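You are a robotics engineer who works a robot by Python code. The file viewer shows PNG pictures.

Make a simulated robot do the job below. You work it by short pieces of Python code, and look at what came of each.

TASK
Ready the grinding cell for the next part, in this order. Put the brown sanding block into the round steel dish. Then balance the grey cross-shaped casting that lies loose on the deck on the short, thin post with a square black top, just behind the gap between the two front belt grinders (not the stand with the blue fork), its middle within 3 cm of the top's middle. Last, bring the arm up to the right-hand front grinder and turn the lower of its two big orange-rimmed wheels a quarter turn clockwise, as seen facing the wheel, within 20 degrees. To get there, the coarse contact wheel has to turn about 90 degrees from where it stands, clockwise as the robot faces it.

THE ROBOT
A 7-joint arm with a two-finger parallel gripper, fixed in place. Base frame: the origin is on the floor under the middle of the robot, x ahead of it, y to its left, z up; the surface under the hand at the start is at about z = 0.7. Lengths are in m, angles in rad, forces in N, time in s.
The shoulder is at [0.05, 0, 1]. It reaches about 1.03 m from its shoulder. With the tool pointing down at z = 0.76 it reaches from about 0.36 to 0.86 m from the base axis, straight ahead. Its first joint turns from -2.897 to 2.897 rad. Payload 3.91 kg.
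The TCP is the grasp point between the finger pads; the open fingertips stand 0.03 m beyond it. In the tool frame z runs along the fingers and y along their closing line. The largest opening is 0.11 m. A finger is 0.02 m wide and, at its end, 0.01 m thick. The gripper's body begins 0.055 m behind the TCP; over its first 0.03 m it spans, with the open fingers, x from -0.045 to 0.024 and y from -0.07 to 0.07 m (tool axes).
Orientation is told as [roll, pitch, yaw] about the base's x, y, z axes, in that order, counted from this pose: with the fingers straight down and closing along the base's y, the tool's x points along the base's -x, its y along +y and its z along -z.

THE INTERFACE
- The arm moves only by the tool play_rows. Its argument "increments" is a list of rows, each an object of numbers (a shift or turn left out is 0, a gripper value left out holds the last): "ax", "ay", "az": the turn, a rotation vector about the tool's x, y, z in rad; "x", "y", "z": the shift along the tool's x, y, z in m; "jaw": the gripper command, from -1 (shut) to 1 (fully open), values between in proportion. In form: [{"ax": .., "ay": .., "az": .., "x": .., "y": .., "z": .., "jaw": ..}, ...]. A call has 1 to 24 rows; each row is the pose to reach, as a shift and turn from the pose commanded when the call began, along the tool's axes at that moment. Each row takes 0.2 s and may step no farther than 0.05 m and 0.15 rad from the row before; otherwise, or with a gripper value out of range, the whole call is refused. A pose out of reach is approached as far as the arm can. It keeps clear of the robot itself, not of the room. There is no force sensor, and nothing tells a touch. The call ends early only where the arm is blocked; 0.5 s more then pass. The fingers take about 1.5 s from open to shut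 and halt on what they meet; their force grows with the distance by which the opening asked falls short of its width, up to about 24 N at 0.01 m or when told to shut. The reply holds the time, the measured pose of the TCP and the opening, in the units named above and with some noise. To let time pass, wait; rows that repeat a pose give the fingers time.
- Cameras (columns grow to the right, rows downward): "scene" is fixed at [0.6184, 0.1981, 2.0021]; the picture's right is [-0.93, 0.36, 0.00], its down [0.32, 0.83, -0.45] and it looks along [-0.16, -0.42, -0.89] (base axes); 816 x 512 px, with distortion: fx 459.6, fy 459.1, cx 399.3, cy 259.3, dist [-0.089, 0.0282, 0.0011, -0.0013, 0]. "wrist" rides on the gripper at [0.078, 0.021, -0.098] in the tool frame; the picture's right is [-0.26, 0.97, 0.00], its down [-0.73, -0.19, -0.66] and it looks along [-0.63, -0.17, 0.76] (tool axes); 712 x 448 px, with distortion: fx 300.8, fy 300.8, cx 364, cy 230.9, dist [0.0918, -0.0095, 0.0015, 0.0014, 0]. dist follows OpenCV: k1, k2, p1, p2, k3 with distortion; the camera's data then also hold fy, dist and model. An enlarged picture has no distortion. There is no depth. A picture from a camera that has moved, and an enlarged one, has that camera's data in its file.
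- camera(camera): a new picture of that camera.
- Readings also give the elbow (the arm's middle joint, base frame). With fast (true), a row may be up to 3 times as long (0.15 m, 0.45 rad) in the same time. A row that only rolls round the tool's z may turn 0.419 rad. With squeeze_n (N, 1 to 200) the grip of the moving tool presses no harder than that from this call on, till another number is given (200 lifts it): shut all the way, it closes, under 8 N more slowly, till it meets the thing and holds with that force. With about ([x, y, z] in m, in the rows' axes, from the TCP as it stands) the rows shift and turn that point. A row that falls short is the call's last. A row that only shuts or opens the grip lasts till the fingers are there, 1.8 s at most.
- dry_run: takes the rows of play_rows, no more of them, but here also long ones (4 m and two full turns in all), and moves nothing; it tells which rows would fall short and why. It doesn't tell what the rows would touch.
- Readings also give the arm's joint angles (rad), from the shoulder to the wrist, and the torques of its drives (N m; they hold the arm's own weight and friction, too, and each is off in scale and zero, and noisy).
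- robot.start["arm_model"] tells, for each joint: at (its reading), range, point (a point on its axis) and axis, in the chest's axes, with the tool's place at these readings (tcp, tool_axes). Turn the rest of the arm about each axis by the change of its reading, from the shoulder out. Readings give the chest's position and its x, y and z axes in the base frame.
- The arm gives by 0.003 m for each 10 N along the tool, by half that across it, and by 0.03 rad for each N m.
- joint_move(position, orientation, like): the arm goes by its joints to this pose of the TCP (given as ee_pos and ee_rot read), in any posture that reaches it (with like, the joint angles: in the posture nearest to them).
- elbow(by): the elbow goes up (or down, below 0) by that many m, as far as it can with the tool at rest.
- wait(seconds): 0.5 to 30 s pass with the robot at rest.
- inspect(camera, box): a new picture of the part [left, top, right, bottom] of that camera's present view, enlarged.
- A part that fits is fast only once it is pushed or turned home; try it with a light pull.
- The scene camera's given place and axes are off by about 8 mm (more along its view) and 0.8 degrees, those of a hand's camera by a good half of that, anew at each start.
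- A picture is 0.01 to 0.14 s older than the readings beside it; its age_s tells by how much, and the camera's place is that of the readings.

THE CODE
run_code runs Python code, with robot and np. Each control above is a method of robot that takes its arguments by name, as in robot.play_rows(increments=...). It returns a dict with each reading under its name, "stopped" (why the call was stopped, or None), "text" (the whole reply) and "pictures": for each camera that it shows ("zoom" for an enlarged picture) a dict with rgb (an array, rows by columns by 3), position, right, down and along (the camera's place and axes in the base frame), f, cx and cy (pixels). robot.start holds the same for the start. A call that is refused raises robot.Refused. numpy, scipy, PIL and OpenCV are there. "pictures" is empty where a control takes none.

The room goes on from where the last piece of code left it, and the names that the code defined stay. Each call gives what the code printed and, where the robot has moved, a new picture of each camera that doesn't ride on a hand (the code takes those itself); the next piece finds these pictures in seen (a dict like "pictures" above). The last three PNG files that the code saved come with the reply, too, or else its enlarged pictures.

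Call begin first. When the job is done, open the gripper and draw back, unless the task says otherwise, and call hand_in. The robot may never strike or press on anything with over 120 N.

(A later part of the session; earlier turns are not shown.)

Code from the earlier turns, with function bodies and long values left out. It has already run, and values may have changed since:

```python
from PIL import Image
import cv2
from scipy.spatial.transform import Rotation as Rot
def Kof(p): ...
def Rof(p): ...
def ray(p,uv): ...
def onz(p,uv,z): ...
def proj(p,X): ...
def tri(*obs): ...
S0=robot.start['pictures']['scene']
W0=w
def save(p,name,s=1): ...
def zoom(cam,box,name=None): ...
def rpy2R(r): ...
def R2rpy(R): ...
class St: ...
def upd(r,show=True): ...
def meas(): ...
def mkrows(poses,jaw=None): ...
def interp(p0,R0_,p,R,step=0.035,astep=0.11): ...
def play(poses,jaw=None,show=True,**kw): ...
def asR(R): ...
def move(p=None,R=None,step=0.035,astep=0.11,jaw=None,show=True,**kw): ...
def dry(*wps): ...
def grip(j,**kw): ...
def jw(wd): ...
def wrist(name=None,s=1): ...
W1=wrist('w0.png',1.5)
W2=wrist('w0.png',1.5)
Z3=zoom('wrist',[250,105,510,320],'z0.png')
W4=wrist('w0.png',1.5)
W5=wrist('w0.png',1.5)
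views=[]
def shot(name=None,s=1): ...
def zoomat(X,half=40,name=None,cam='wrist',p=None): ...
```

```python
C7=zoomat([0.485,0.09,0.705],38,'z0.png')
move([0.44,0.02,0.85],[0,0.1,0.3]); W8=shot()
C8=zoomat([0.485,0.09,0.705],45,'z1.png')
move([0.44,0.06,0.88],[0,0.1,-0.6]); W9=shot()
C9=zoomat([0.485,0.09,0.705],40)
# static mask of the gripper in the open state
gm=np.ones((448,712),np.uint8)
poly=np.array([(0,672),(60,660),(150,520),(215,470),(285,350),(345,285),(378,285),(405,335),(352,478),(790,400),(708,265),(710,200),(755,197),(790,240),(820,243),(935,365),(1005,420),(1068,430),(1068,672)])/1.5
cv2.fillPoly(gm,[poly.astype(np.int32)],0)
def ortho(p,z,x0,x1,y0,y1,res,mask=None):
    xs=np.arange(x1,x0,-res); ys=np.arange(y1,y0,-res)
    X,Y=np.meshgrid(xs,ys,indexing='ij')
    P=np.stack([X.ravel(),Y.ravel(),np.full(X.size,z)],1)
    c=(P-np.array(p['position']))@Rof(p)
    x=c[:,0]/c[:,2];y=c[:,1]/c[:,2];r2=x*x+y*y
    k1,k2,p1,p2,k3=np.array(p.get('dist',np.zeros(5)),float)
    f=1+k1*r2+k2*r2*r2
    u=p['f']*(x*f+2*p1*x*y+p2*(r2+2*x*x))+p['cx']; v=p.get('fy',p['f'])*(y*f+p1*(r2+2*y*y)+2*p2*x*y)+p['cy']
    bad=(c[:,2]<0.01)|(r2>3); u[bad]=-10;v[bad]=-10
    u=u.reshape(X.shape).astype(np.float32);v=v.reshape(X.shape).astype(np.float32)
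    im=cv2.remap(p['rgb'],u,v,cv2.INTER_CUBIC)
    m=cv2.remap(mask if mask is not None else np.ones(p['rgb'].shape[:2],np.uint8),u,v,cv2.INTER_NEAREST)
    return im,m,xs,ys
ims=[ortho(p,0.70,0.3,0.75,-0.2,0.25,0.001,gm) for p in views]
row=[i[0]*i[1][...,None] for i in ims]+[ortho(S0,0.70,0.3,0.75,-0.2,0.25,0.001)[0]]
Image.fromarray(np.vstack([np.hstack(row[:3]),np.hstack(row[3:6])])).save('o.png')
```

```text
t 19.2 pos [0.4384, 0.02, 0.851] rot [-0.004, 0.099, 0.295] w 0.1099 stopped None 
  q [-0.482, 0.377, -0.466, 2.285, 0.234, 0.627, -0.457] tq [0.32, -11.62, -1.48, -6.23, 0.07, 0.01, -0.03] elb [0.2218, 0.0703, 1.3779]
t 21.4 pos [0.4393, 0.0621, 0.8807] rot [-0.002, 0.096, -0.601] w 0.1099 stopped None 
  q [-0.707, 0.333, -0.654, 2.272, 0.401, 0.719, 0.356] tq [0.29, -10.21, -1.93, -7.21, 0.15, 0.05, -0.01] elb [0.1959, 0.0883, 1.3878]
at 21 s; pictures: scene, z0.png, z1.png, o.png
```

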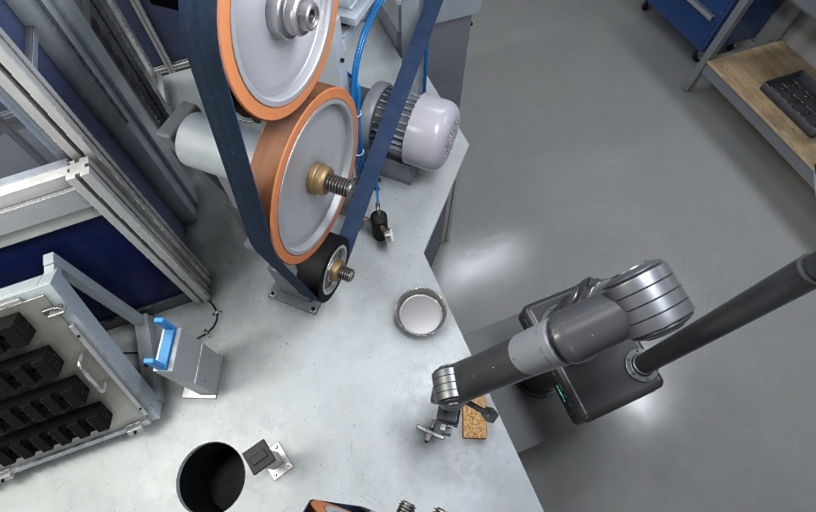

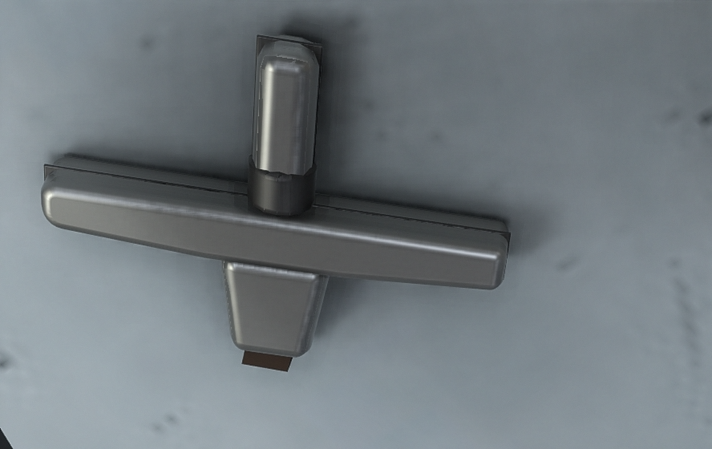

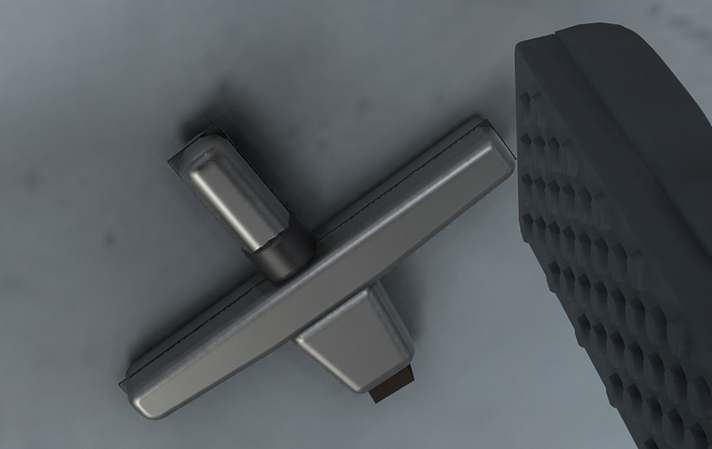

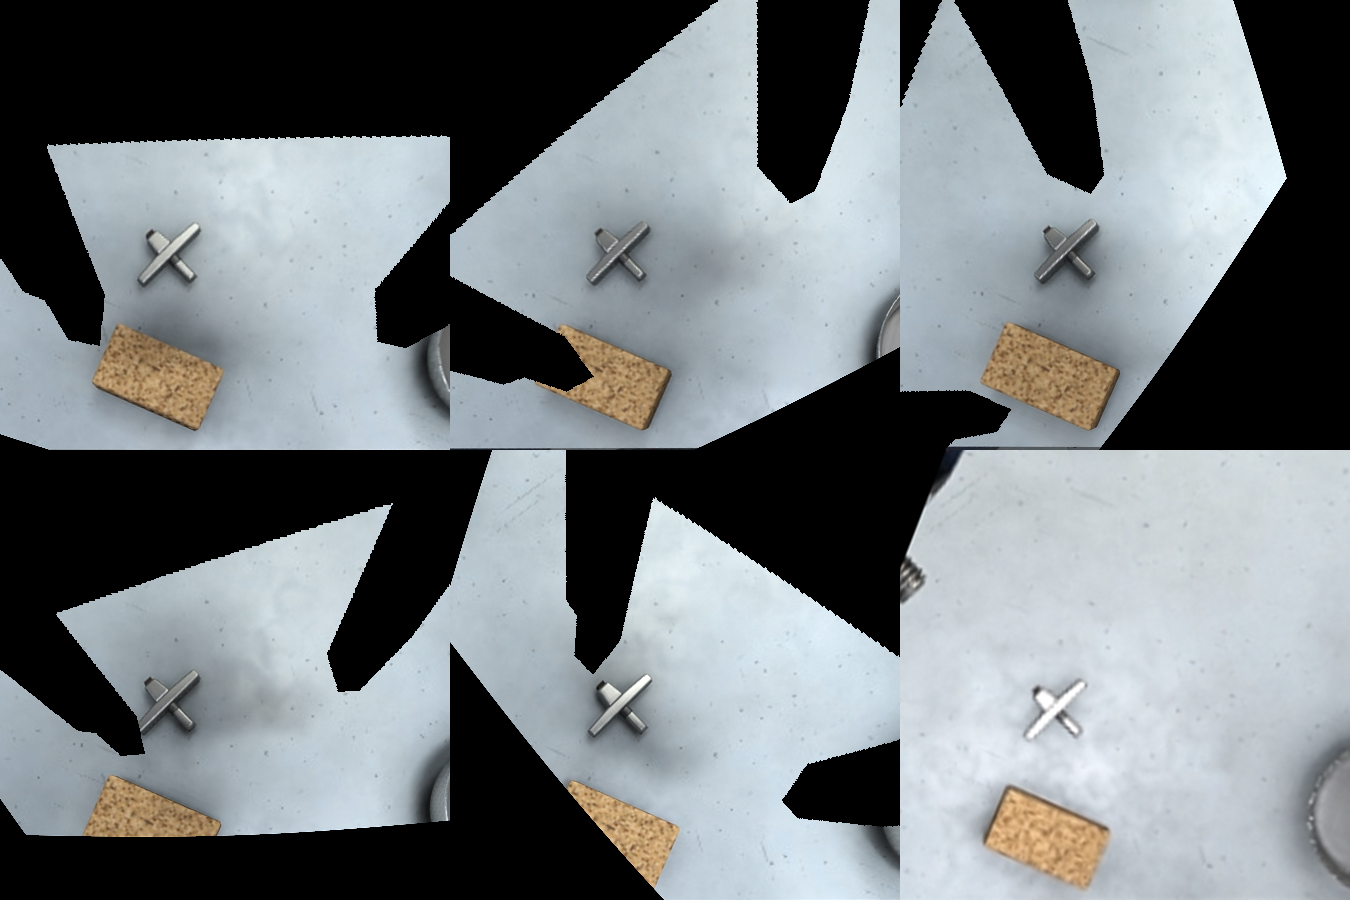

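```python
from scipy.optimize import least_squares
def hp(im):
    g=cv2.cvtColor(im,cv2.COLOR_RGB2GRAY).astype(np.float32)
    return (cv2.GaussianBlur(g,(0,0),0.9)-cv2.GaussianBlur(g,(0,0),4))/(cv2.GaussianBlur(g,(0,0),6)+5)*100
allv=views+[W1,W0,S0]
res=0.001
O=[ortho(p,0.70,0.3,0.8,-0.25,0.25,res,gm if p is not S0 else None) for p in allv]
H=[hp(o[0]) for o in O]; M=[cv2.erode(o[1],np.ones((9,9))) for o in O]; xs,ys=O[0][2],O[0][3]
tracks=[]
hw=16;sr=18
for ref in (0,1,3,4):
    pts=cv2.goodFeaturesToTrack(H[ref],250,0.0002,14,mask=cv2.erode(M[ref],np.ones((2*hw+1,2*hw+1))),blockSize=5)
    for (c,r_) in pts[:,0].astype(int):
        if min(c,r_)<hw+sr or r_>=len(xs)-hw-sr or c>=len(ys)-hw-sr: continue
        X=np.array([xs[r_],ys[c],0.7])
        if np.linalg.norm(X[:2]-[0.495,0.082])<0.075 or np.linalg.norm(X[:2]-[0.375,0.09])<0.10 or np.linalg.norm(X[:2]-[0.386,-0.23])<0.12 or X[0]<0.34: continue
        T=H[ref][r_-hw:r_+hw+1,c-hw:c+hw+1]
        tr={ref:proj(allv[ref],X)[0]}
        for j in range(len(allv)):
            if j==ref or M[j][r_-hw:r_+hw+1,c-hw:c+hw+1].min()==0: continue
            s=cv2.matchTemplate(H[j][r_-hw-sr:r_+hw+sr+1,c-hw-sr:c+hw+sr+1],T,cv2.TM_CCOEFF_NORMED)
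            a,b=np.unravel_index(s.argmax(),s.shape)
            if s.max()<0.62 or min(a,b)==0 or max(a,b)==2*sr: continue
            da=0.5*(s[a-1,b]-s[a+1,b])/(s[a-1,b]-2*s[a,b]+s[a+1,b]); db=0.5*(s[a,b-1]-s[a,b+1])/(s[a,b-1]-2*s[a,b]+s[a,b+1])
            tr[j]=proj(allv[j],X-np.array([a+da-sr,b+db-sr,0])*res)[0]
        if len(tr)>=3: tracks.append(tr)
print(len(tracks),[sum(j in t for t in tracks) for j in range(len(allv))])
def adj(p,d):  # d: camera-frame shift(3) and rotvec(3)
    q=dict(p);R=Rof(p);q['position']=np.array(p['position'])+R@d[:3];R=R@Rot.from_rotvec(d[3:]).as_matrix()
    q['right'],q['down'],q['along']=R.T; return q
nv=len(allv)
NR=[{j:Rof(allv[j]).T@ray(allv[j],uv)[1] for j,uv in t.items()} for t in tracks]
ti=np.array([i for i,t in enumerate(NR) for j in t]);vj=np.array([j for t in NR for j in t]);dv=np.array([v for t in NR for v in t.values()])
def cams(x):
    return [adj(adj(p,x[:6]),x[13+6*j:19+6*j]) if j<nv-1 else adj(p,x[6:12]) for j,p in enumerate(allv)]
def resid(x,keep=None):
    C=cams(x);Rs=np.array([Rof(c) for c in C]);Ps=np.array([c['position'] for c in C])
    v=np.einsum('nij,nj->ni',Rs[vj],dv);o=Ps[vj];s=(x[12]-o[:,2])/v[:,2];X=(o+v*s[:,None])[:,:2]
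    wgt=np.where(keep,1,1e-4)/s**2 if keep is not None else 1/s**2
    mean=np.stack([np.bincount(ti,X[:,k]*wgt)/np.bincount(ti,wgt) for k in (0,1)],1)
    e=(X-mean[ti])/s[:,None]*300/0.5
    if keep is not None: e=e*keep[:,None]
    pri=[x[:3]/0.004,x[3:6]/0.006,x[6:9]/0.008,x[9:12]/0.012]+[x[13+6*j:19+6*j]/np.array([.0004]*3+[.0012]*3) for j in range(nv-1)]
    return np.concatenate([e.ravel()]+pri)
x0=np.zeros(13+6*(nv-1));x0[12]=0.7
sol=least_squares(resid,x0,loss='soft_l1',x_scale=0.001)
e=np.linalg.norm(resid(sol.x)[:2*len(ti)].reshape(-1,2),axis=1);keep=e<3
sol=least_squares(resid,sol.x,args=(keep,),x_scale=0.001)
print('kept',keep.mean(),'rms px',0.5*np.sqrt(np.mean(resid(sol.x,keep)[:2*len(ti)]**2)))
sd=np.sqrt(np.diag(np.linalg.inv(sol.jac.T@sol.jac)))
print('wrist',sol.x[:6],sd[:6]);print('scene',sol.x[6:12],sd[6:12]);print('deck',sol.x[12],sd[12]);print(sol.x[13:].reshape(-1,6))
```

```text
338 [229, 270, 138, 219, 245, 303, 253, 239]
kept 1.0 rms px 0.08354300174287296
wrist [ 0.0019 -0.0005 -0.0015 -0.0035  0.0022 -0.001 ] [0.0005 0.0015 0.0019 0.0009 0.0018 0.0025]
scene [-0.0003 -0.0018  0.0096  0.0041 -0.0039  0.0046] [0.0063 0.0065 0.0032 0.005  0.0046 0.0035]
deck 0.6991992736959232 0.002434532815725085
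[[-0.0004  0.0003 -0.0002 -0.0005 -0.0003 -0.0005]
 [ 0.0003  0.0002 -0.0006 -0.0007 -0.0009  0.0024]
 [-0.      0.0002 -0.0002  0.0005  0.0008 -0.0012]
 [-0.0001 -0.0003  0.0008  0.0001 -0.0002 -0.0009]
 [ 0.0002 -0.0004  0.0002  0.0001 -0.0001  0.0002]
 [-0.0001  0.0002  0.     -0.0008  0.0006 -0.0006]
 [ 0.0001 -0.0002 -0.      0.0013  0.0001  0.0007]]
at 21 s; pictures: none, as the robot has not moved
```

```python
dW=sol.x[:6].copy(); dS=sol.x[6:12].copy()
cw=lambda p:adj(p,dW); cs=lambda p:adj(p,dS)
C=cams(sol.x)
# block-top height by photo-consistency
def ncc(a,b,m):
    a=a[m]-a[m].mean();b=b[m]-b[m].mean();return (a*b).sum()/np.sqrt((a*a).sum()*(b*b).sum())
for z in np.arange(0.71,0.74,0.002):
    A=[ortho(C[j],z,0.355,0.395,0.06,0.12,0.0005)[0] for j in (0,2,5)]
    A=[hp(a) for a in A];m=np.ones(A[0].shape,bool)
    print(round(z,3),round(ncc(A[0],A[1],m),3),round(ncc(A[0],A[2],m),3),round(ncc(A[1],A[2],m),3))
def grid(im,xs,ys,stp=0.01):
    im=im.copy()
    for x in np.arange(np.ceil(xs[-1]/stp)*stp,xs[0],stp):
        r_=int(round((xs[0]-x)/(xs[0]-xs[1])));cv2.line(im,(0,r_),(8,r_),(255,0,0),1);cv2.putText(im,'%.2f'%x,(10,r_+4),0,0.35,(255,0,0))
    for y in np.arange(np.ceil(ys[-1]/stp)*stp,ys[0],stp):
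        c=int(round((ys[0]-y)/(ys[0]-ys[1])));cv2.line(im,(c,0),(c,8),(255,0,0),1);cv2.putText(im,'%.2f'%y,(c-14,20),0,0.35,(255,0,0))
    return im
ZD=zoom('scene',[385,280,460,345],'z0.png')
```

```text
0.71 -0.08 0.655 -0.102
0.712 -0.084 0.708 -0.133
0.714 -0.097 0.758 -0.164
0.716 -0.136 0.803 -0.18
0.718 -0.182 0.843 -0.14
0.72 -0.161 0.879 -0.003
0.722 0.024 0.911 0.251
0.724 0.389 0.936 0.571
0.726 0.787 0.953 0.845
0.728 0.974 0.962 0.943
0.73 0.813 0.963 0.812
0.732 0.41 0.956 0.507
0.734 0.028 0.942 0.171
0.736 -0.172 0.92 -0.08
0.738 -0.197 0.891 -0.196
0.74 -0.141 0.856 -0.195
at 21 s; pictures: z0.png
```

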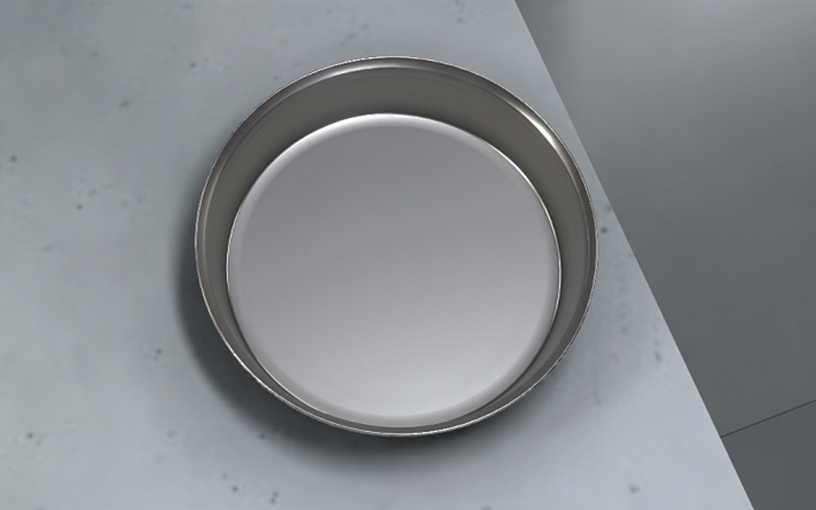

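```python
for j in (0,2,5):
    im,m,xs_,ys_=ortho(C[j],0.728,0.30,0.45,0.0,0.18,0.0004)
    hsv=cv2.cvtColor(im,cv2.COLOR_RGB2HSV)
    mk=((hsv[...,1]>70)&(hsv[...,0]<30)&(hsv[...,2]>110)).astype(np.uint8)
    mk=cv2.morphologyEx(mk,cv2.MORPH_CLOSE,np.ones((7,7)))
    cn=max(cv2.findContours(mk,cv2.RETR_EXTERNAL,cv2.CHAIN_APPROX_NONE)[0],key=cv2.contourArea)
    (cc,rr),(a,b),ang=cv2.minAreaRect(cn)
    print('block',xs_[0]-rr*0.0004,ys_[0]-cc*0.0004,a*0.0004,b*0.0004,ang)
def fitcircle(obs,z0):
    def f(x):
        return np.array([np.linalg.norm(onz(p,uv,x[2])[:2]-x[:2])-x[3] for p,uvs in obs for uv in uvs])
    s=least_squares(f,[0.386,-0.23,z0,0.07]);return s.x,np.abs(s.fun).max()
rim=[(cs(ZD),[(396,56),(195,250),(598,250),(400,437),(250,115),(540,113),(260,383),(540,380)]),
     (C[0],np.array([(113,262),(190,212),(326,315),(250,385),(150,340),(270,240)])/1.5),
     (C[5],np.array([(318,125),(365,84),(442,165),(398,209)])/1.5)]
print('rim',fitcircle(rim,0.74))
bot=[(cs(ZD),[(392,113),(227,270),(561,272),(395,427)]),
     (C[0],np.array([(161,258),(205,220),(275,358),(200,328)])/1.5),
     (C[5],np.array([(335,122),(372,89),(437,160),(400,193)])/1.5)]
print('bottom',fitcircle(bot,0.705))
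im,m,xs_,ys_=ortho(C[2],0.728,0.30,0.45,0.0,0.18,0.00025)
Image.fromarray(grid(im,xs_,ys_)).save('o.png')
```

```text
block 0.3692860595703125 0.09285013427734375 0.10809504394531251 0.0618020751953125 23.749494552612305
block 0.3698238525390625 0.0911673583984375 0.10963850097656251 0.06117504272460938 23.58165168762207
block 0.369064599609375 0.09225564575195311 0.1093095947265625 0.06146137084960938 23.850473403930664
rim (array([ 0.3908, -0.2312,  0.74  ,  0.0752]), np.float64(0.0026399192701906937))
bottom (array([ 0.391 , -0.2317,  0.7121,  0.0632]), np.float64(0.0018134950913405792))
at 21 s; pictures: o.png
```

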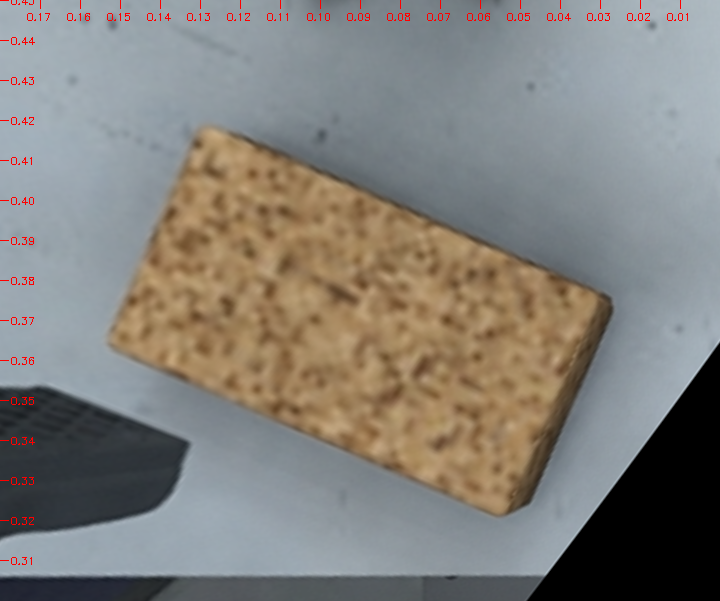

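```python
dry(([0.39,-0.1,0.9],[0,0,0.0]),([0.39,-0.22,0.86],[0,0.1,0.0]),([0.39,-0.22,0.85],[0,0,1.157]),([0.39,-0.23,0.74],[0,0,1.157]))
move([0.39,-0.1,0.9],[0,0.1,0.0],show=False)
move([0.37,-0.22,0.86],[0,0.1,0.0]); D1=shot('w0.png',1.5)
move([0.39,-0.25,0.86],[0,0.1,1.157]); D2=shot('w1.png',1.5)
```

```text
every row is in reach
t 24.5 pos [0.3687, -0.2179, 0.8608] rot [0.0, 0.102, 0.002] w 0.1099 stopped None 
  q [-0.031, 0.38, -0.675, 2.295, 0.293, 0.648, -0.864] tq [-0.54, -10.49, -2.4, -6.31, -0.08, -0.03, 0.06] elb [0.2367, -0.0175, 1.3787]
t 27.2 pos [0.3897, -0.2505, 0.8611] rot [-0.004, 0.102, 1.16] w 0.1099 stopped None 
  q [0.225, 0.354, -0.403, 2.26, 0.072, 0.531, -1.824] tq [-0.49, -11.08, -1.3, -7.28, 0.02, -0.12, 0.07] elb [0.2237, -0.053, 1.3823]
at 27 s; pictures: scene, w0.png, w1.png
```

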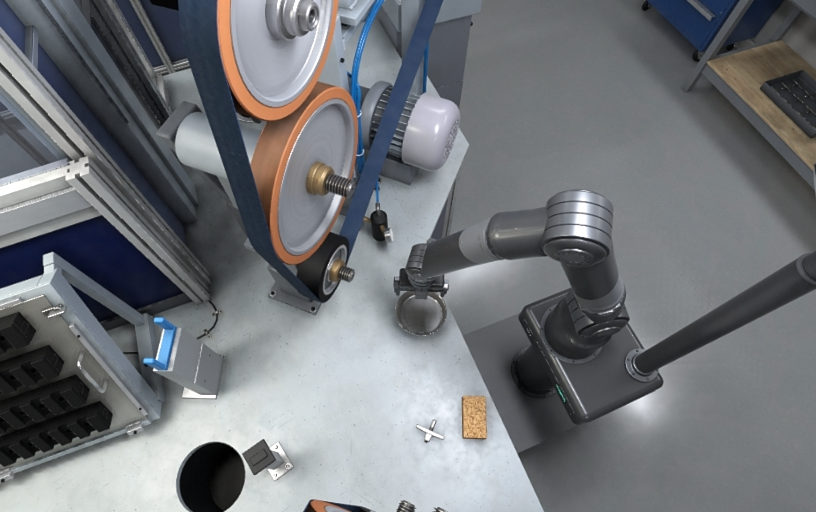

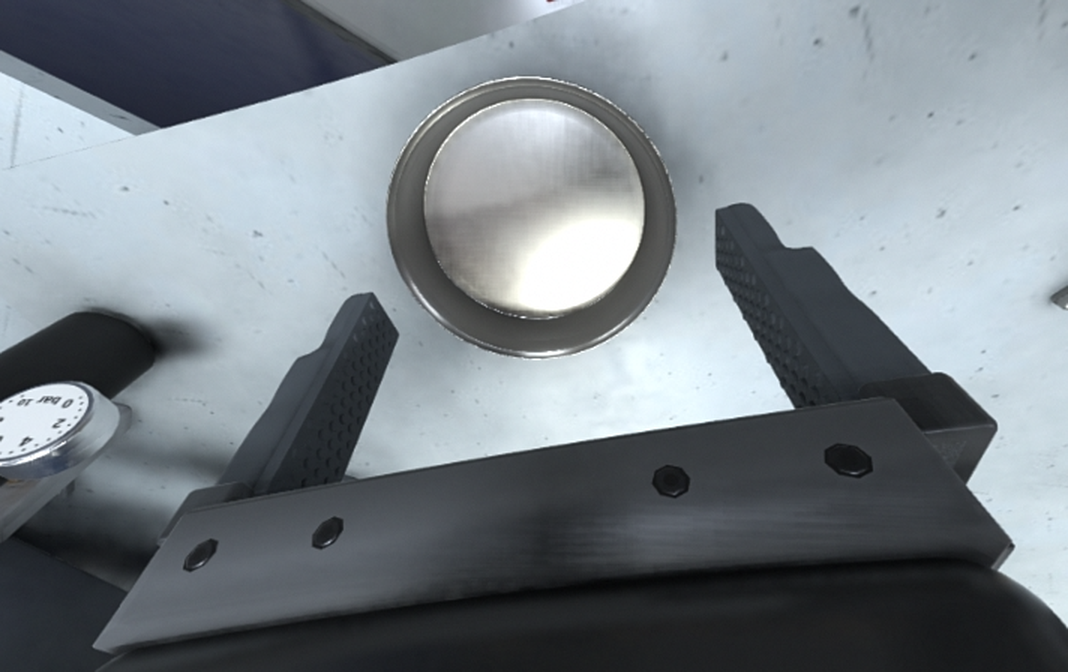

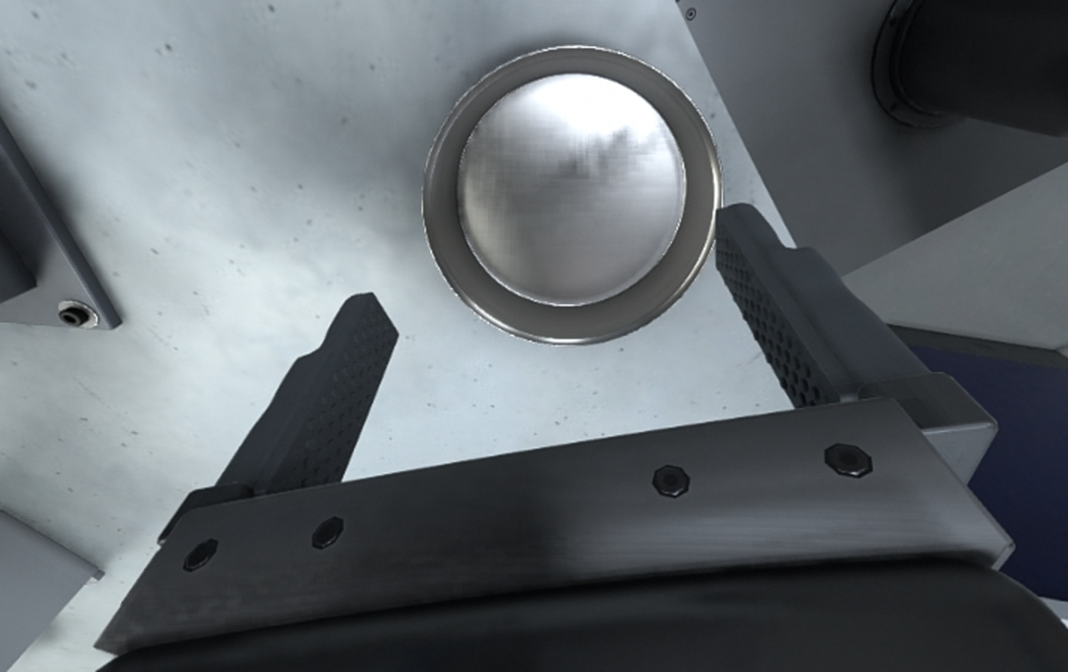

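```python
rim2=[(cw(D1),np.array([(387,215),(527,76),(677,215),(540,359),(430,115),(630,110)])/1.5),
      (cw(D2),np.array([(422,203),(575,45),(722,190),(565,345),(470,90),(465,305)])/1.5)]
print('rim',fitcircle(rim2,0.74),fitcircle(rim2+rim,0.74))
bot2=[(cw(D1),np.array([(424,207),(530,98),(645,205),(540,318)])/1.5),
      (cw(D2),np.array([(458,192),(573,73),(686,185),(568,306)])/1.5)]
print('bot',fitcircle(bot2,0.71),fitcircle(bot2+bot,0.71))
YB=1.157
move([0.39,-0.05,0.87],[0,0,YB],show=False)
move([0.3697,0.0925,0.83],[0,0,YB],show=False)
move([0.3697,0.0925,0.785],[0,0,YB],step=0.02)
B1=shot('w0.png',1.5)
im,m,xs_,ys_=ortho(cw(B1),0.728,0.30,0.45,0.0,0.18,0.00025)
Image.fromarray(grid(im,xs_,ys_)).save('o.png')
```

```text
rim (array([ 0.3904, -0.2327,  0.741 ,  0.0743]), np.float64(0.0013068184114085057)) (array([ 0.3909, -0.232 ,  0.739 ,  0.0752]), np.float64(0.002875870253928839))
bot (array([ 0.3891, -0.2327,  0.7155,  0.0621]), np.float64(0.001199859178331597)) (array([ 0.3907, -0.2321,  0.7117,  0.0632]), np.float64(0.0016821495968206146))
t 31.7 pos [0.3694, 0.0929, 0.7845] rot [-0.001, -0.001, 1.159] w 0.1099 stopped None 
  q [-0.4, 0.405, -0.126, 2.508, 0.216, 0.234, -1.082] tq [-0.16, -11.08, -0.34, -3.93, 0.03, 0.0, 0.06] elb [0.2382, 0.0768, 1.3698]
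at 32 s; pictures: scene, w0.png, o.png
```

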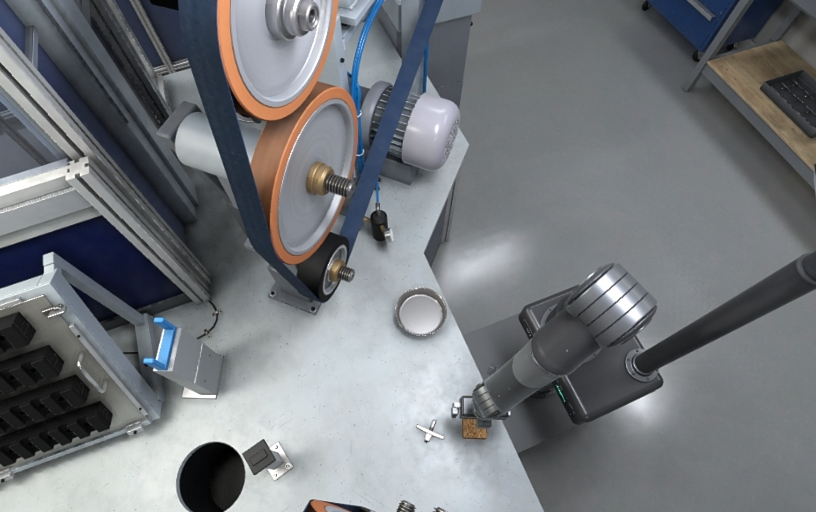

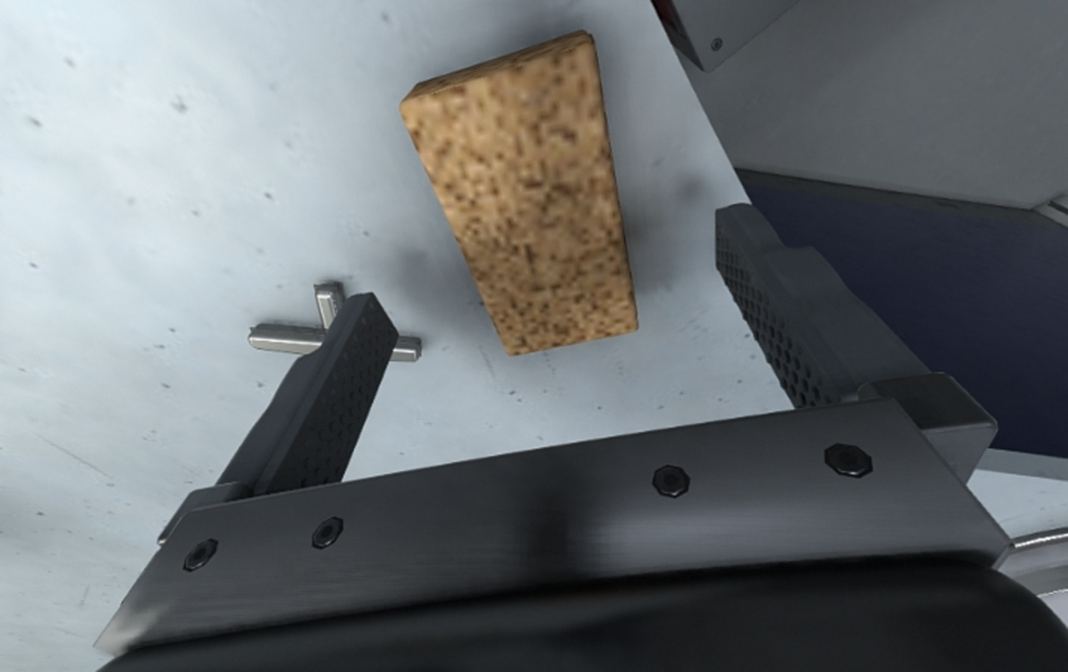

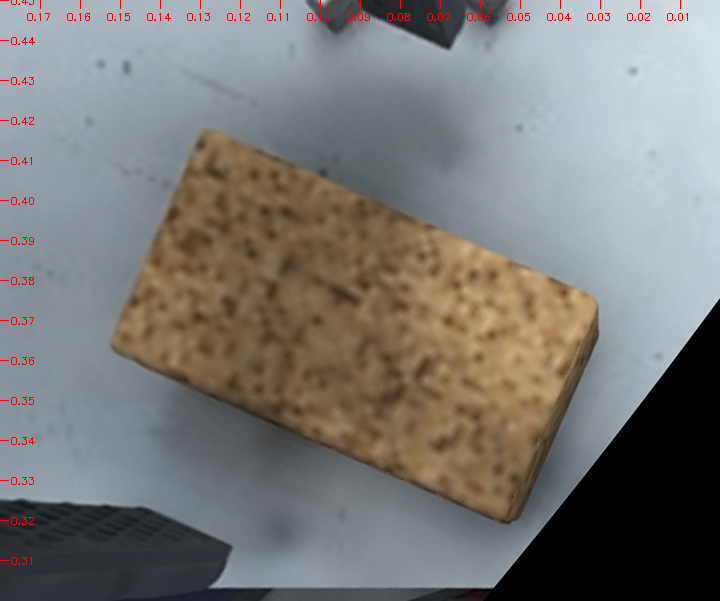

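```python
grip(jw(0.09))
move([0.3692,0.0917,0.739],[0,0,YB],step=0.012)
grip(-1,squeeze_n=20)
robot.wait(seconds=0.5)
B2=shot('w0.png')
move([0.3692,0.0917,0.80],[0,0,YB],step=0.015)
B3=shot('w1.png')
```

```text
t 32.4 pos [0.3694, 0.0929, 0.7842] rot [-0.001, -0.001, 1.159] w 0.0903 stopped None 
  q [-0.4, 0.407, -0.124, 2.508, 0.216, 0.234, -1.082] tq [-0.26, -10.85, -0.39, -3.93, 0.01, 0.0, 0.03] elb [0.2405, 0.0746, 1.3704]
t 33.7 pos [0.3677, 0.0909, 0.7406] rot [-0.001, -0.001, 1.159] w 0.0903 stopped None 
  q [-0.323, 0.543, -0.045, 2.499, 0.237, 0.101, -1.108] tq [-0.67, -11.46, 0.11, -2.78, 0.13, -0.12, 0.07] elb [0.2874, 0.0781, 1.3398]
t 35.3 pos [0.3683, 0.0928, 0.7391] rot [-0.001, -0.001, 1.159] w 0.0611 stopped None 
  q [-0.323, 0.545, -0.044, 2.498, 0.237, 0.099, -1.107] tq [-0.72, -11.93, -0.26, -2.48, 0.04, -0.12, 0.08] elb [0.2864, 0.0804, 1.3391]
t 37.2 pos [0.3687, 0.0921, 0.8019] rot [-0.001, -0.001, 1.159] w 0.0611 stopped None 
  q [-0.417, 0.358, -0.143, 2.508, 0.182, 0.281, -1.049] tq [-0.37, -9.96, -0.68, -4.58, -0.06, 0.06, 0.09] elb [0.2199, 0.0695, 1.378]
at 37 s; pictures: scene, w0.png, w1.png
```

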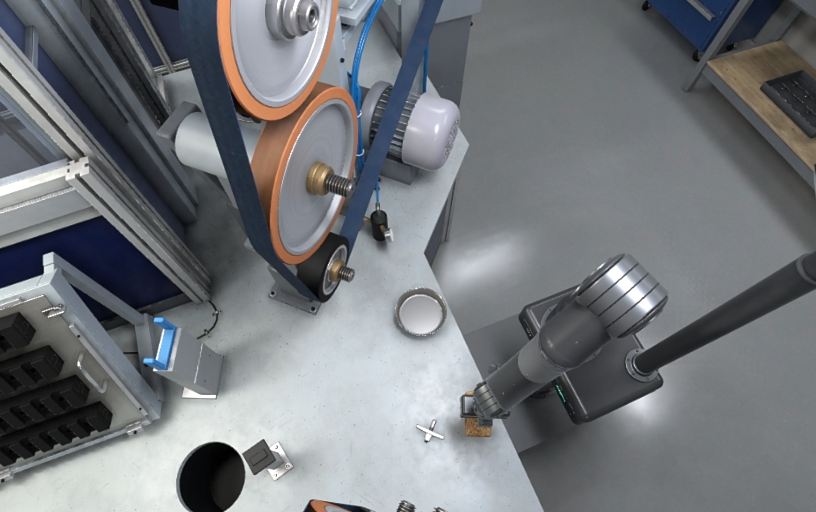

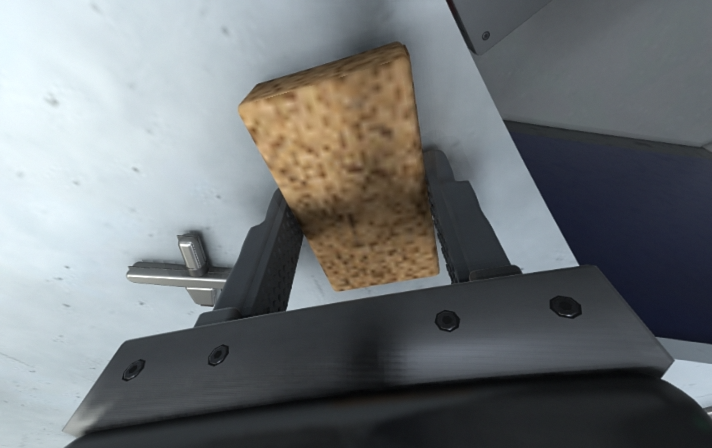

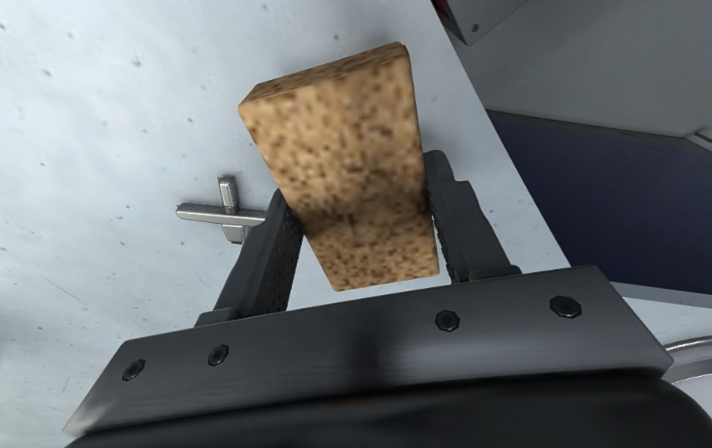

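```python
p,R=B3['tcp']
cs4=np.array([onz(cw(B3),uv,p[2]-0.011) for uv in [(238,105),(409,51),(440,274),(334,292)]])
print((cs4-p)@R,((cs4-p)@R).mean(0))
move([0.39,0.0,0.82],show=False)
move([0.3903,-0.2325,0.82],step=0.03,show=False)
move([0.3903,-0.2325,0.79],step=0.015)
r=robot.wait(seconds=0.5);upd(r)
B4=shot('w0.png',1.5)
```

```text
[[ 0.0531 -0.0286  0.011 ]
 [ 0.0541  0.0308  0.0109]
 [-0.0546  0.0304  0.011 ]
 [-0.0549 -0.0305  0.0111]] [-0.0006  0.0005  0.011 ]
t 41.1 pos [0.3907, -0.233, 0.7907] rot [-0.003, -0.001, 1.158] w 0.0611 stopped None 
  q [0.452, 0.489, -0.168, 2.288, 0.216, 0.379, -1.96] tq [0.22, -13.53, -0.51, -5.16, 0.13, -0.09, 0.05] elb [0.2554, -0.1042, 1.3522]
t 41.6 pos [0.3906, -0.2329, 0.7911] rot [-0.001, -0.002, 1.156] w 0.0611 stopped None 
  q [0.452, 0.487, -0.168, 2.288, 0.216, 0.379, -1.958] tq [0.04, -13.15, -0.74, -5.4, 0.01, 0.01, 0.05] elb [0.2554, -0.1042, 1.3522]
at 42 s; pictures: scene, w0.png
```

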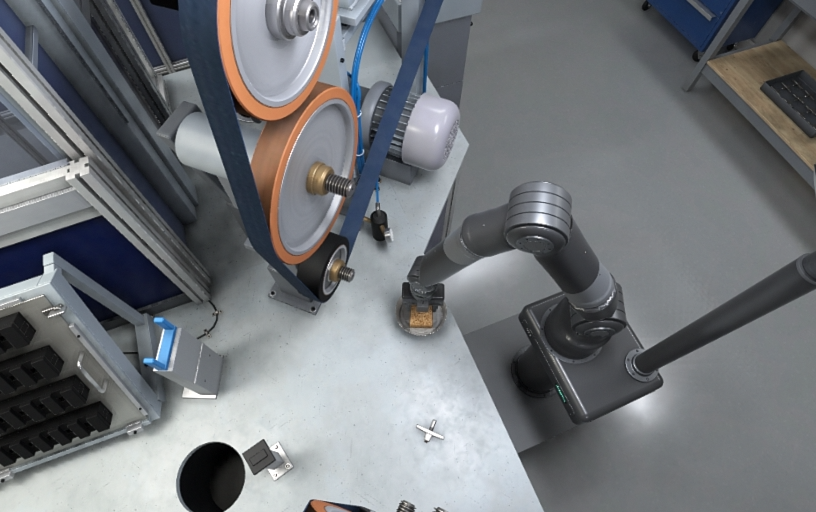

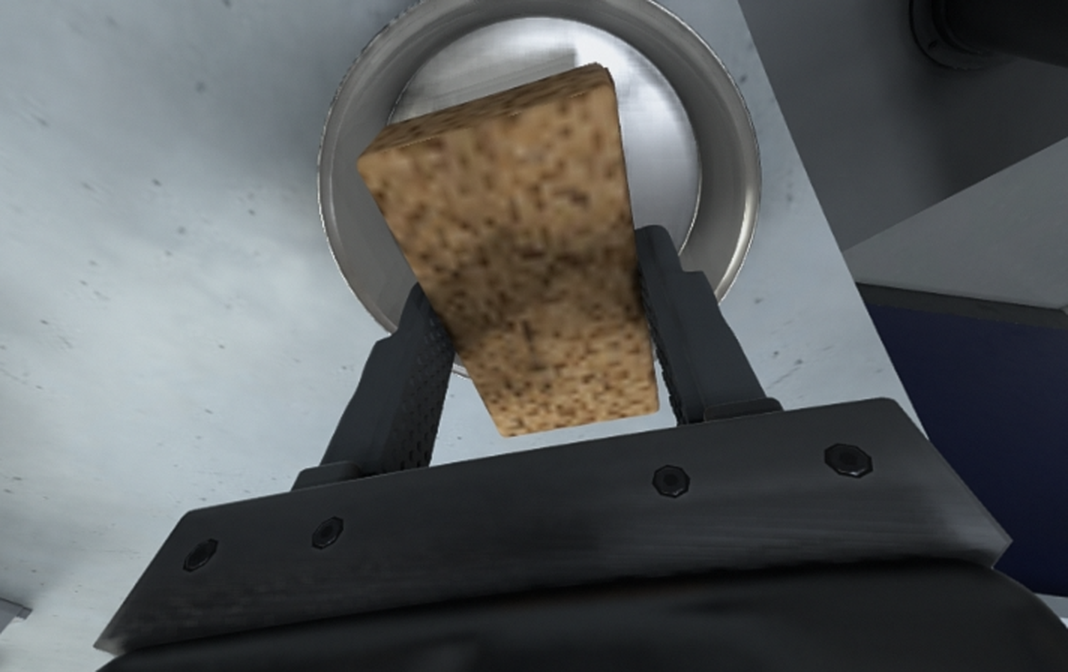

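```python
print(fitcircle([(cw(B4),np.array([(318,180),(761,180),(722,305),(388,333),(655,0),(415,3),(460,376)])/1.5)]+rim2,0.74))
move([0.3900,-0.2330,0.760],step=0.008)
move([0.3900,-0.2330,0.749],step=0.004)
r=robot.wait(seconds=0.5);upd(r)
B5=shot('w0.png',1.5)
zoom('scene',[380,270,465,345],'z0.png');
```

```text
(array([ 0.3899, -0.2327,  0.7432,  0.0739]), np.float64(0.0018213509713297937))
t 42.9 pos [0.3902, -0.2335, 0.7594] rot [0.0, -0.002, 1.156] w 0.0611 stopped None 
  q [0.489, 0.56, -0.129, 2.285, 0.234, 0.309, -1.979] tq [-1.95, -13.21, 0.09, -5.25, 0.11, -0.17, 0.1] elb [0.2736, -0.1259, 1.3359]
t 43.9 pos [0.3899, -0.2338, 0.7573] rot [0.0, 0.0, 1.156] w 0.0617 stopped None 
  q [0.489, 0.569, -0.127, 2.281, 0.232, 0.304, -1.974] tq [-1.18, -6.78, 1.59, -2.43, 0.29, -0.7, 0.01] elb [0.2786, -0.1252, 1.3331]
t 44.4 pos [0.39, -0.2338, 0.7569] rot [0.0, 0.001, 1.159] w 0.0608 stopped None 
  q [0.489, 0.569, -0.127, 2.281, 0.232, 0.302, -1.976] tq [-1.4, -6.98, 1.44, -1.98, 0.34, -0.61, 0.04] elb [0.2786, -0.1252, 1.3331]
at 44 s; pictures: scene, w0.png, z0.png
```

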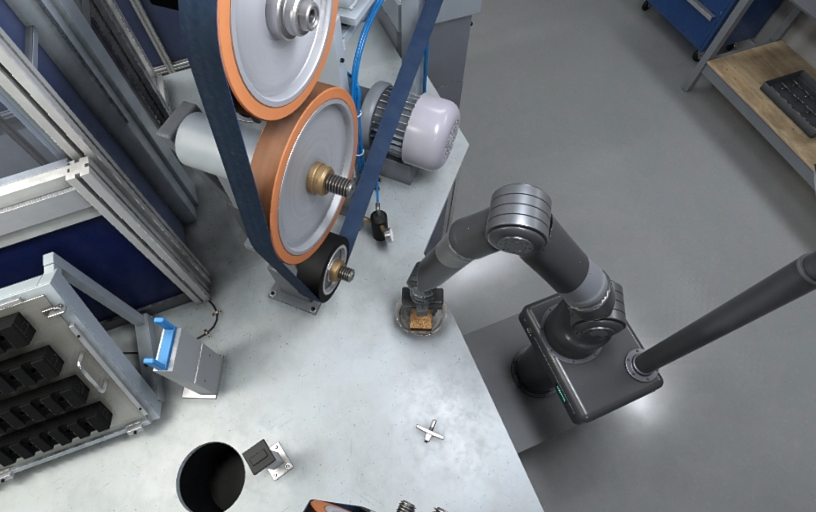

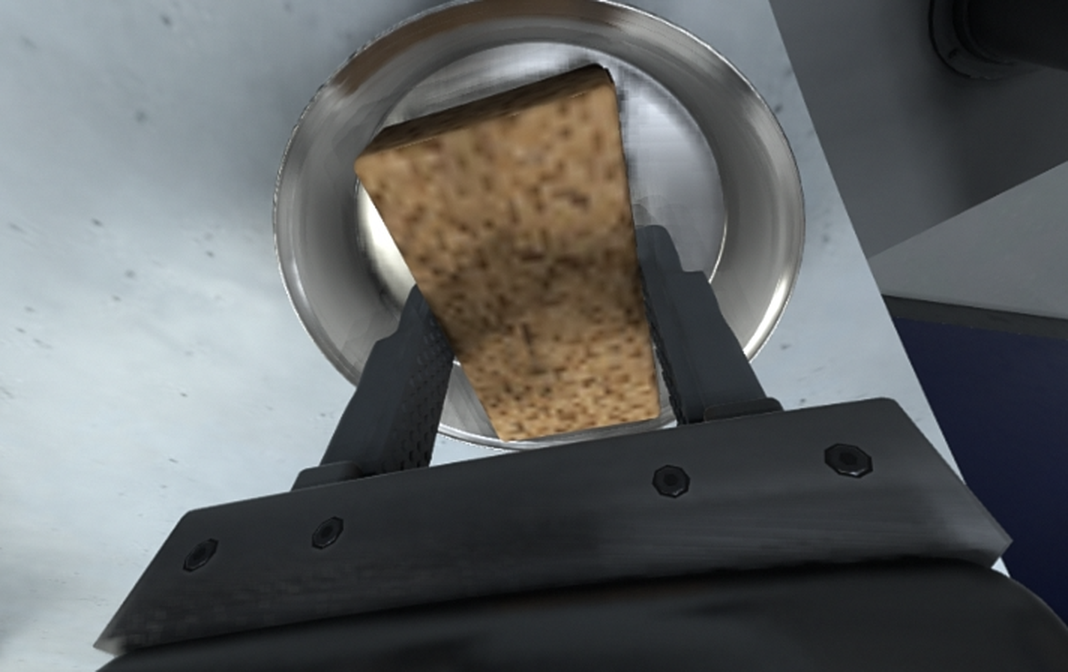

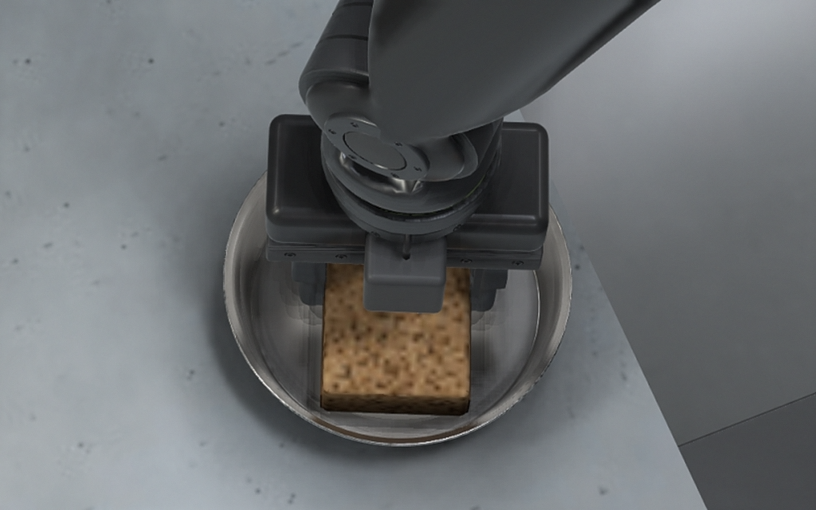

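```python
move([0.3900,-0.2330,0.7565],step=0.004)
grip(jw(0.078))
r=robot.wait(seconds=0.5);upd(r)
B6=shot('w0.png')
move([0.39,-0.233,0.82],step=0.015,show=False)
grip(1)
move([0.39,-0.25,0.86],[0,0.1,1.157]); D3=shot('w1.png',1.5)
```

```text
t 45.1 pos [0.3898, -0.2337, 0.7573] rot [-0.004, 0.001, 1.158] w 0.0608 stopped None 
  q [0.49, 0.567, -0.124, 2.285, 0.23, 0.297, -1.976] tq [-0.08, -12.54, -0.68, -3.09, 0.13, 0.53, 0.09] elb [0.2765, -0.1263, 1.3321]
t 45.8 pos [0.3892, -0.2342, 0.7562] rot [-0.004, 0.001, 1.158] w 0.078 stopped None 
  q [0.492, 0.567, -0.124, 2.286, 0.23, 0.295, -1.976] tq [0.06, -13.56, -0.41, -4.2, 0.07, -0.08, 0.06] elb [0.277, -0.1314, 1.3354]
t 46.3 pos [0.3891, -0.2342, 0.7563] rot [-0.004, 0.001, 1.158] w 0.078 stopped None 
  q [0.492, 0.567, -0.124, 2.286, 0.23, 0.295, -1.976] tq [-0.17, -13.95, -0.57, -4.65, 0.04, 0.0, 0.04] elb [0.277, -0.1314, 1.3354]
t 48.7 pos [0.3898, -0.2305, 0.821] rot [-0.004, 0.001, 1.158] w 0.1103 stopped None 
  q [0.436, 0.412, -0.182, 2.292, 0.169, 0.445, -1.915] tq [-0.05, -12.24, -0.44, -6.15, 0.01, -0.04, 0.02] elb [0.2309, -0.0909, 1.3701]
t 49.5 pos [0.3901, -0.2503, 0.8619] rot [0.0, 0.099, 1.159] w 0.1103 stopped None 
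  q [0.312, 0.34, -0.305, 2.258, 0.007, 0.536, -1.765] tq [-0.53, -10.83, -0.85, -7.51, -0.11, 0.02, 0.05] elb [0.2138, -0.0663, 1.3815]
at 50 s; pictures: scene, w0.png, w1.png
```

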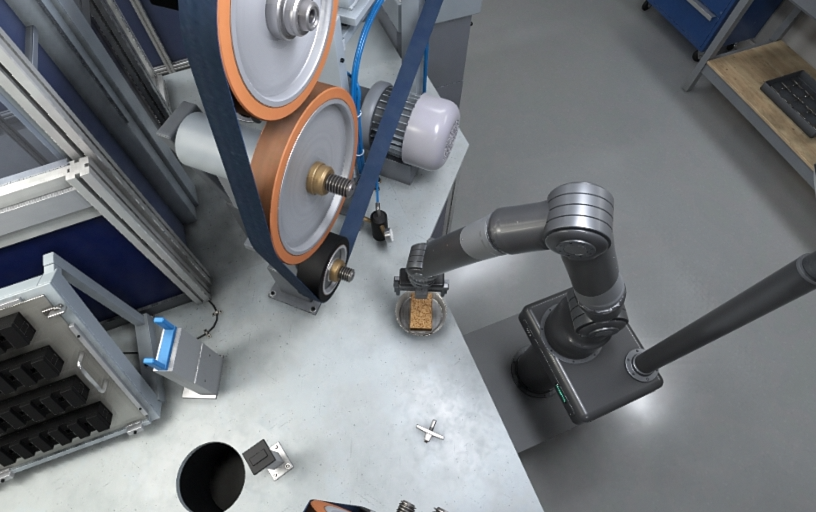

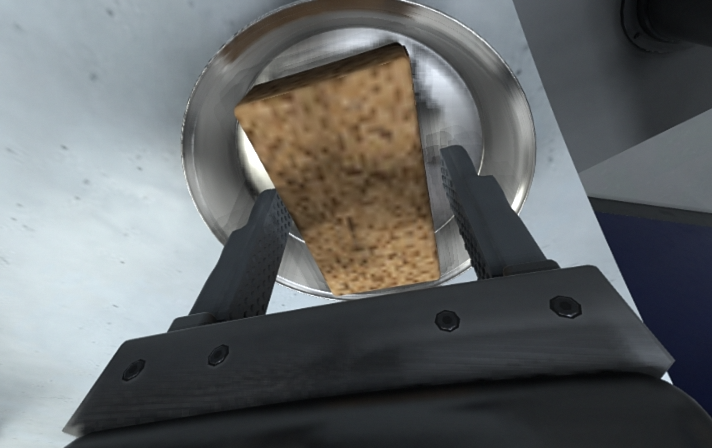

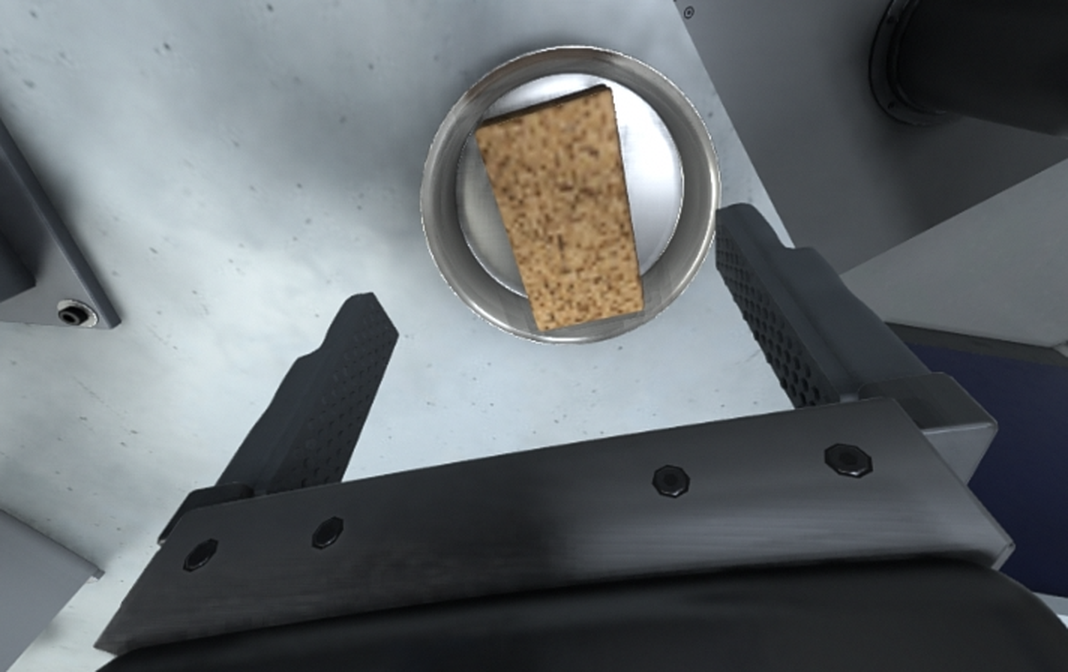

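```python
def fit3dcircle(obs,x0,fixz=None):
    # vertical-plane circle: centre(3), normal azimuth, radius
    def f(x):
        n=np.array([np.cos(x[3]),np.sin(x[3]),0]);out=[]
        for p,uvs in obs:
            for uv in uvs:
                o,v=ray(p,uv);t=((x[:3]-o)@n)/(v@n);X=o+v*t
                out.append((np.linalg.norm(X-x[:3])-x[4])*abs(v@n)**0.5)
        return np.array(out)
    s=least_squares(f,x0);return s.x,np.abs(s.fun).max()
# right wheel: outer edge of the orange front face
obsR=[(cw(Z3),[(350,27),(130,265),(594,270),(200,415),(560,150),(200,95),(480,62)]),
      (cw(W2),np.array([(2,247),(150,262),(240,306),(295,360)])/1.5),
      (cs(S0),[(335,91),(356,120),(293,264),(272,230),(280,160),(300,113)])]
print('right',fit3dcircle(obsR,[0.57,-0.4,1.27,2.2,0.175]))
obsL=[(cw(W4),np.array([(515,440),(540,355),(600,295),(700,267)])/1.5),
      (cw(W2),np.array([(787,240),(850,122),(930,50),(1015,0),(1060,581)])/1.5),
      (cw(W1),np.array([(990,408),(1060,383)])/1.5),(cw(W0),[(682,290),(695,243),(711,222)])]
print('left',fit3dcircle(obsL,[0.68,0.3,1.27,-2.4,0.175]))
for z in (1.15,1.27,1.4): print(onz(cs(S0),(305,503),z))
move([0.42,-0.05,0.9],[0,0,0.3],show=False)
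move([0.50,0.0,0.95],[0,-0.2,0.0])
for a in (0,-0.15,-0.25,-0.35,-0.45):
    print(a);dry(([0.905,0.008,0.93],[0,a,0.1]),([0.905,0.008,0.89],[0,a,0.1]))
P1=shot('w0.png',1.5)
```

```text
right (array([ 0.5652, -0.3821,  1.2722,  2.3946,  0.1736]), np.float64(0.008030552667921152))
left (array([ 0.6102,  0.2813,  1.2698, -2.3893,  0.1738]), np.float64(0.005732314659939263))
[0.7732 0.152  1.15  ]
[0.7509 0.1577 1.27  ]
[0.7268 0.1639 1.4   ]
t 52.9 pos [0.4993, 0.0015, 0.9518] rot [-0.002, -0.199, 0.003] w 0.1103 stopped None 
  q [-0.351, 0.154, -0.37, 2.22, 0.101, 0.581, -0.093] tq [0.53, -9.63, -0.37, -9.08, 0.12, -0.33, 0.02] elb [0.1511, 0.0165, 1.4082]
0
would fall short: row 1, 2 (row 1: the arm is stretched; short by 0.038 m and 0.017 rad; no clear posture reaches the last pose from here; it does with the tool turned by [0.052, -0.524, 0.0] rad about the base axes)
-0.15
would fall short: row 1, 2 (row 1: the arm is stretched; short by 0.011 m and 0.0 rad; no clear posture reaches the last pose from here; it does with the tool turned by [0.052, -0.524, 0.0] rad about the base axes)
-0.25
every row is in reach
-0.35
every row is in reach
-0.45
every row is in reach
at 53 s; pictures: scene, w0.png
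```

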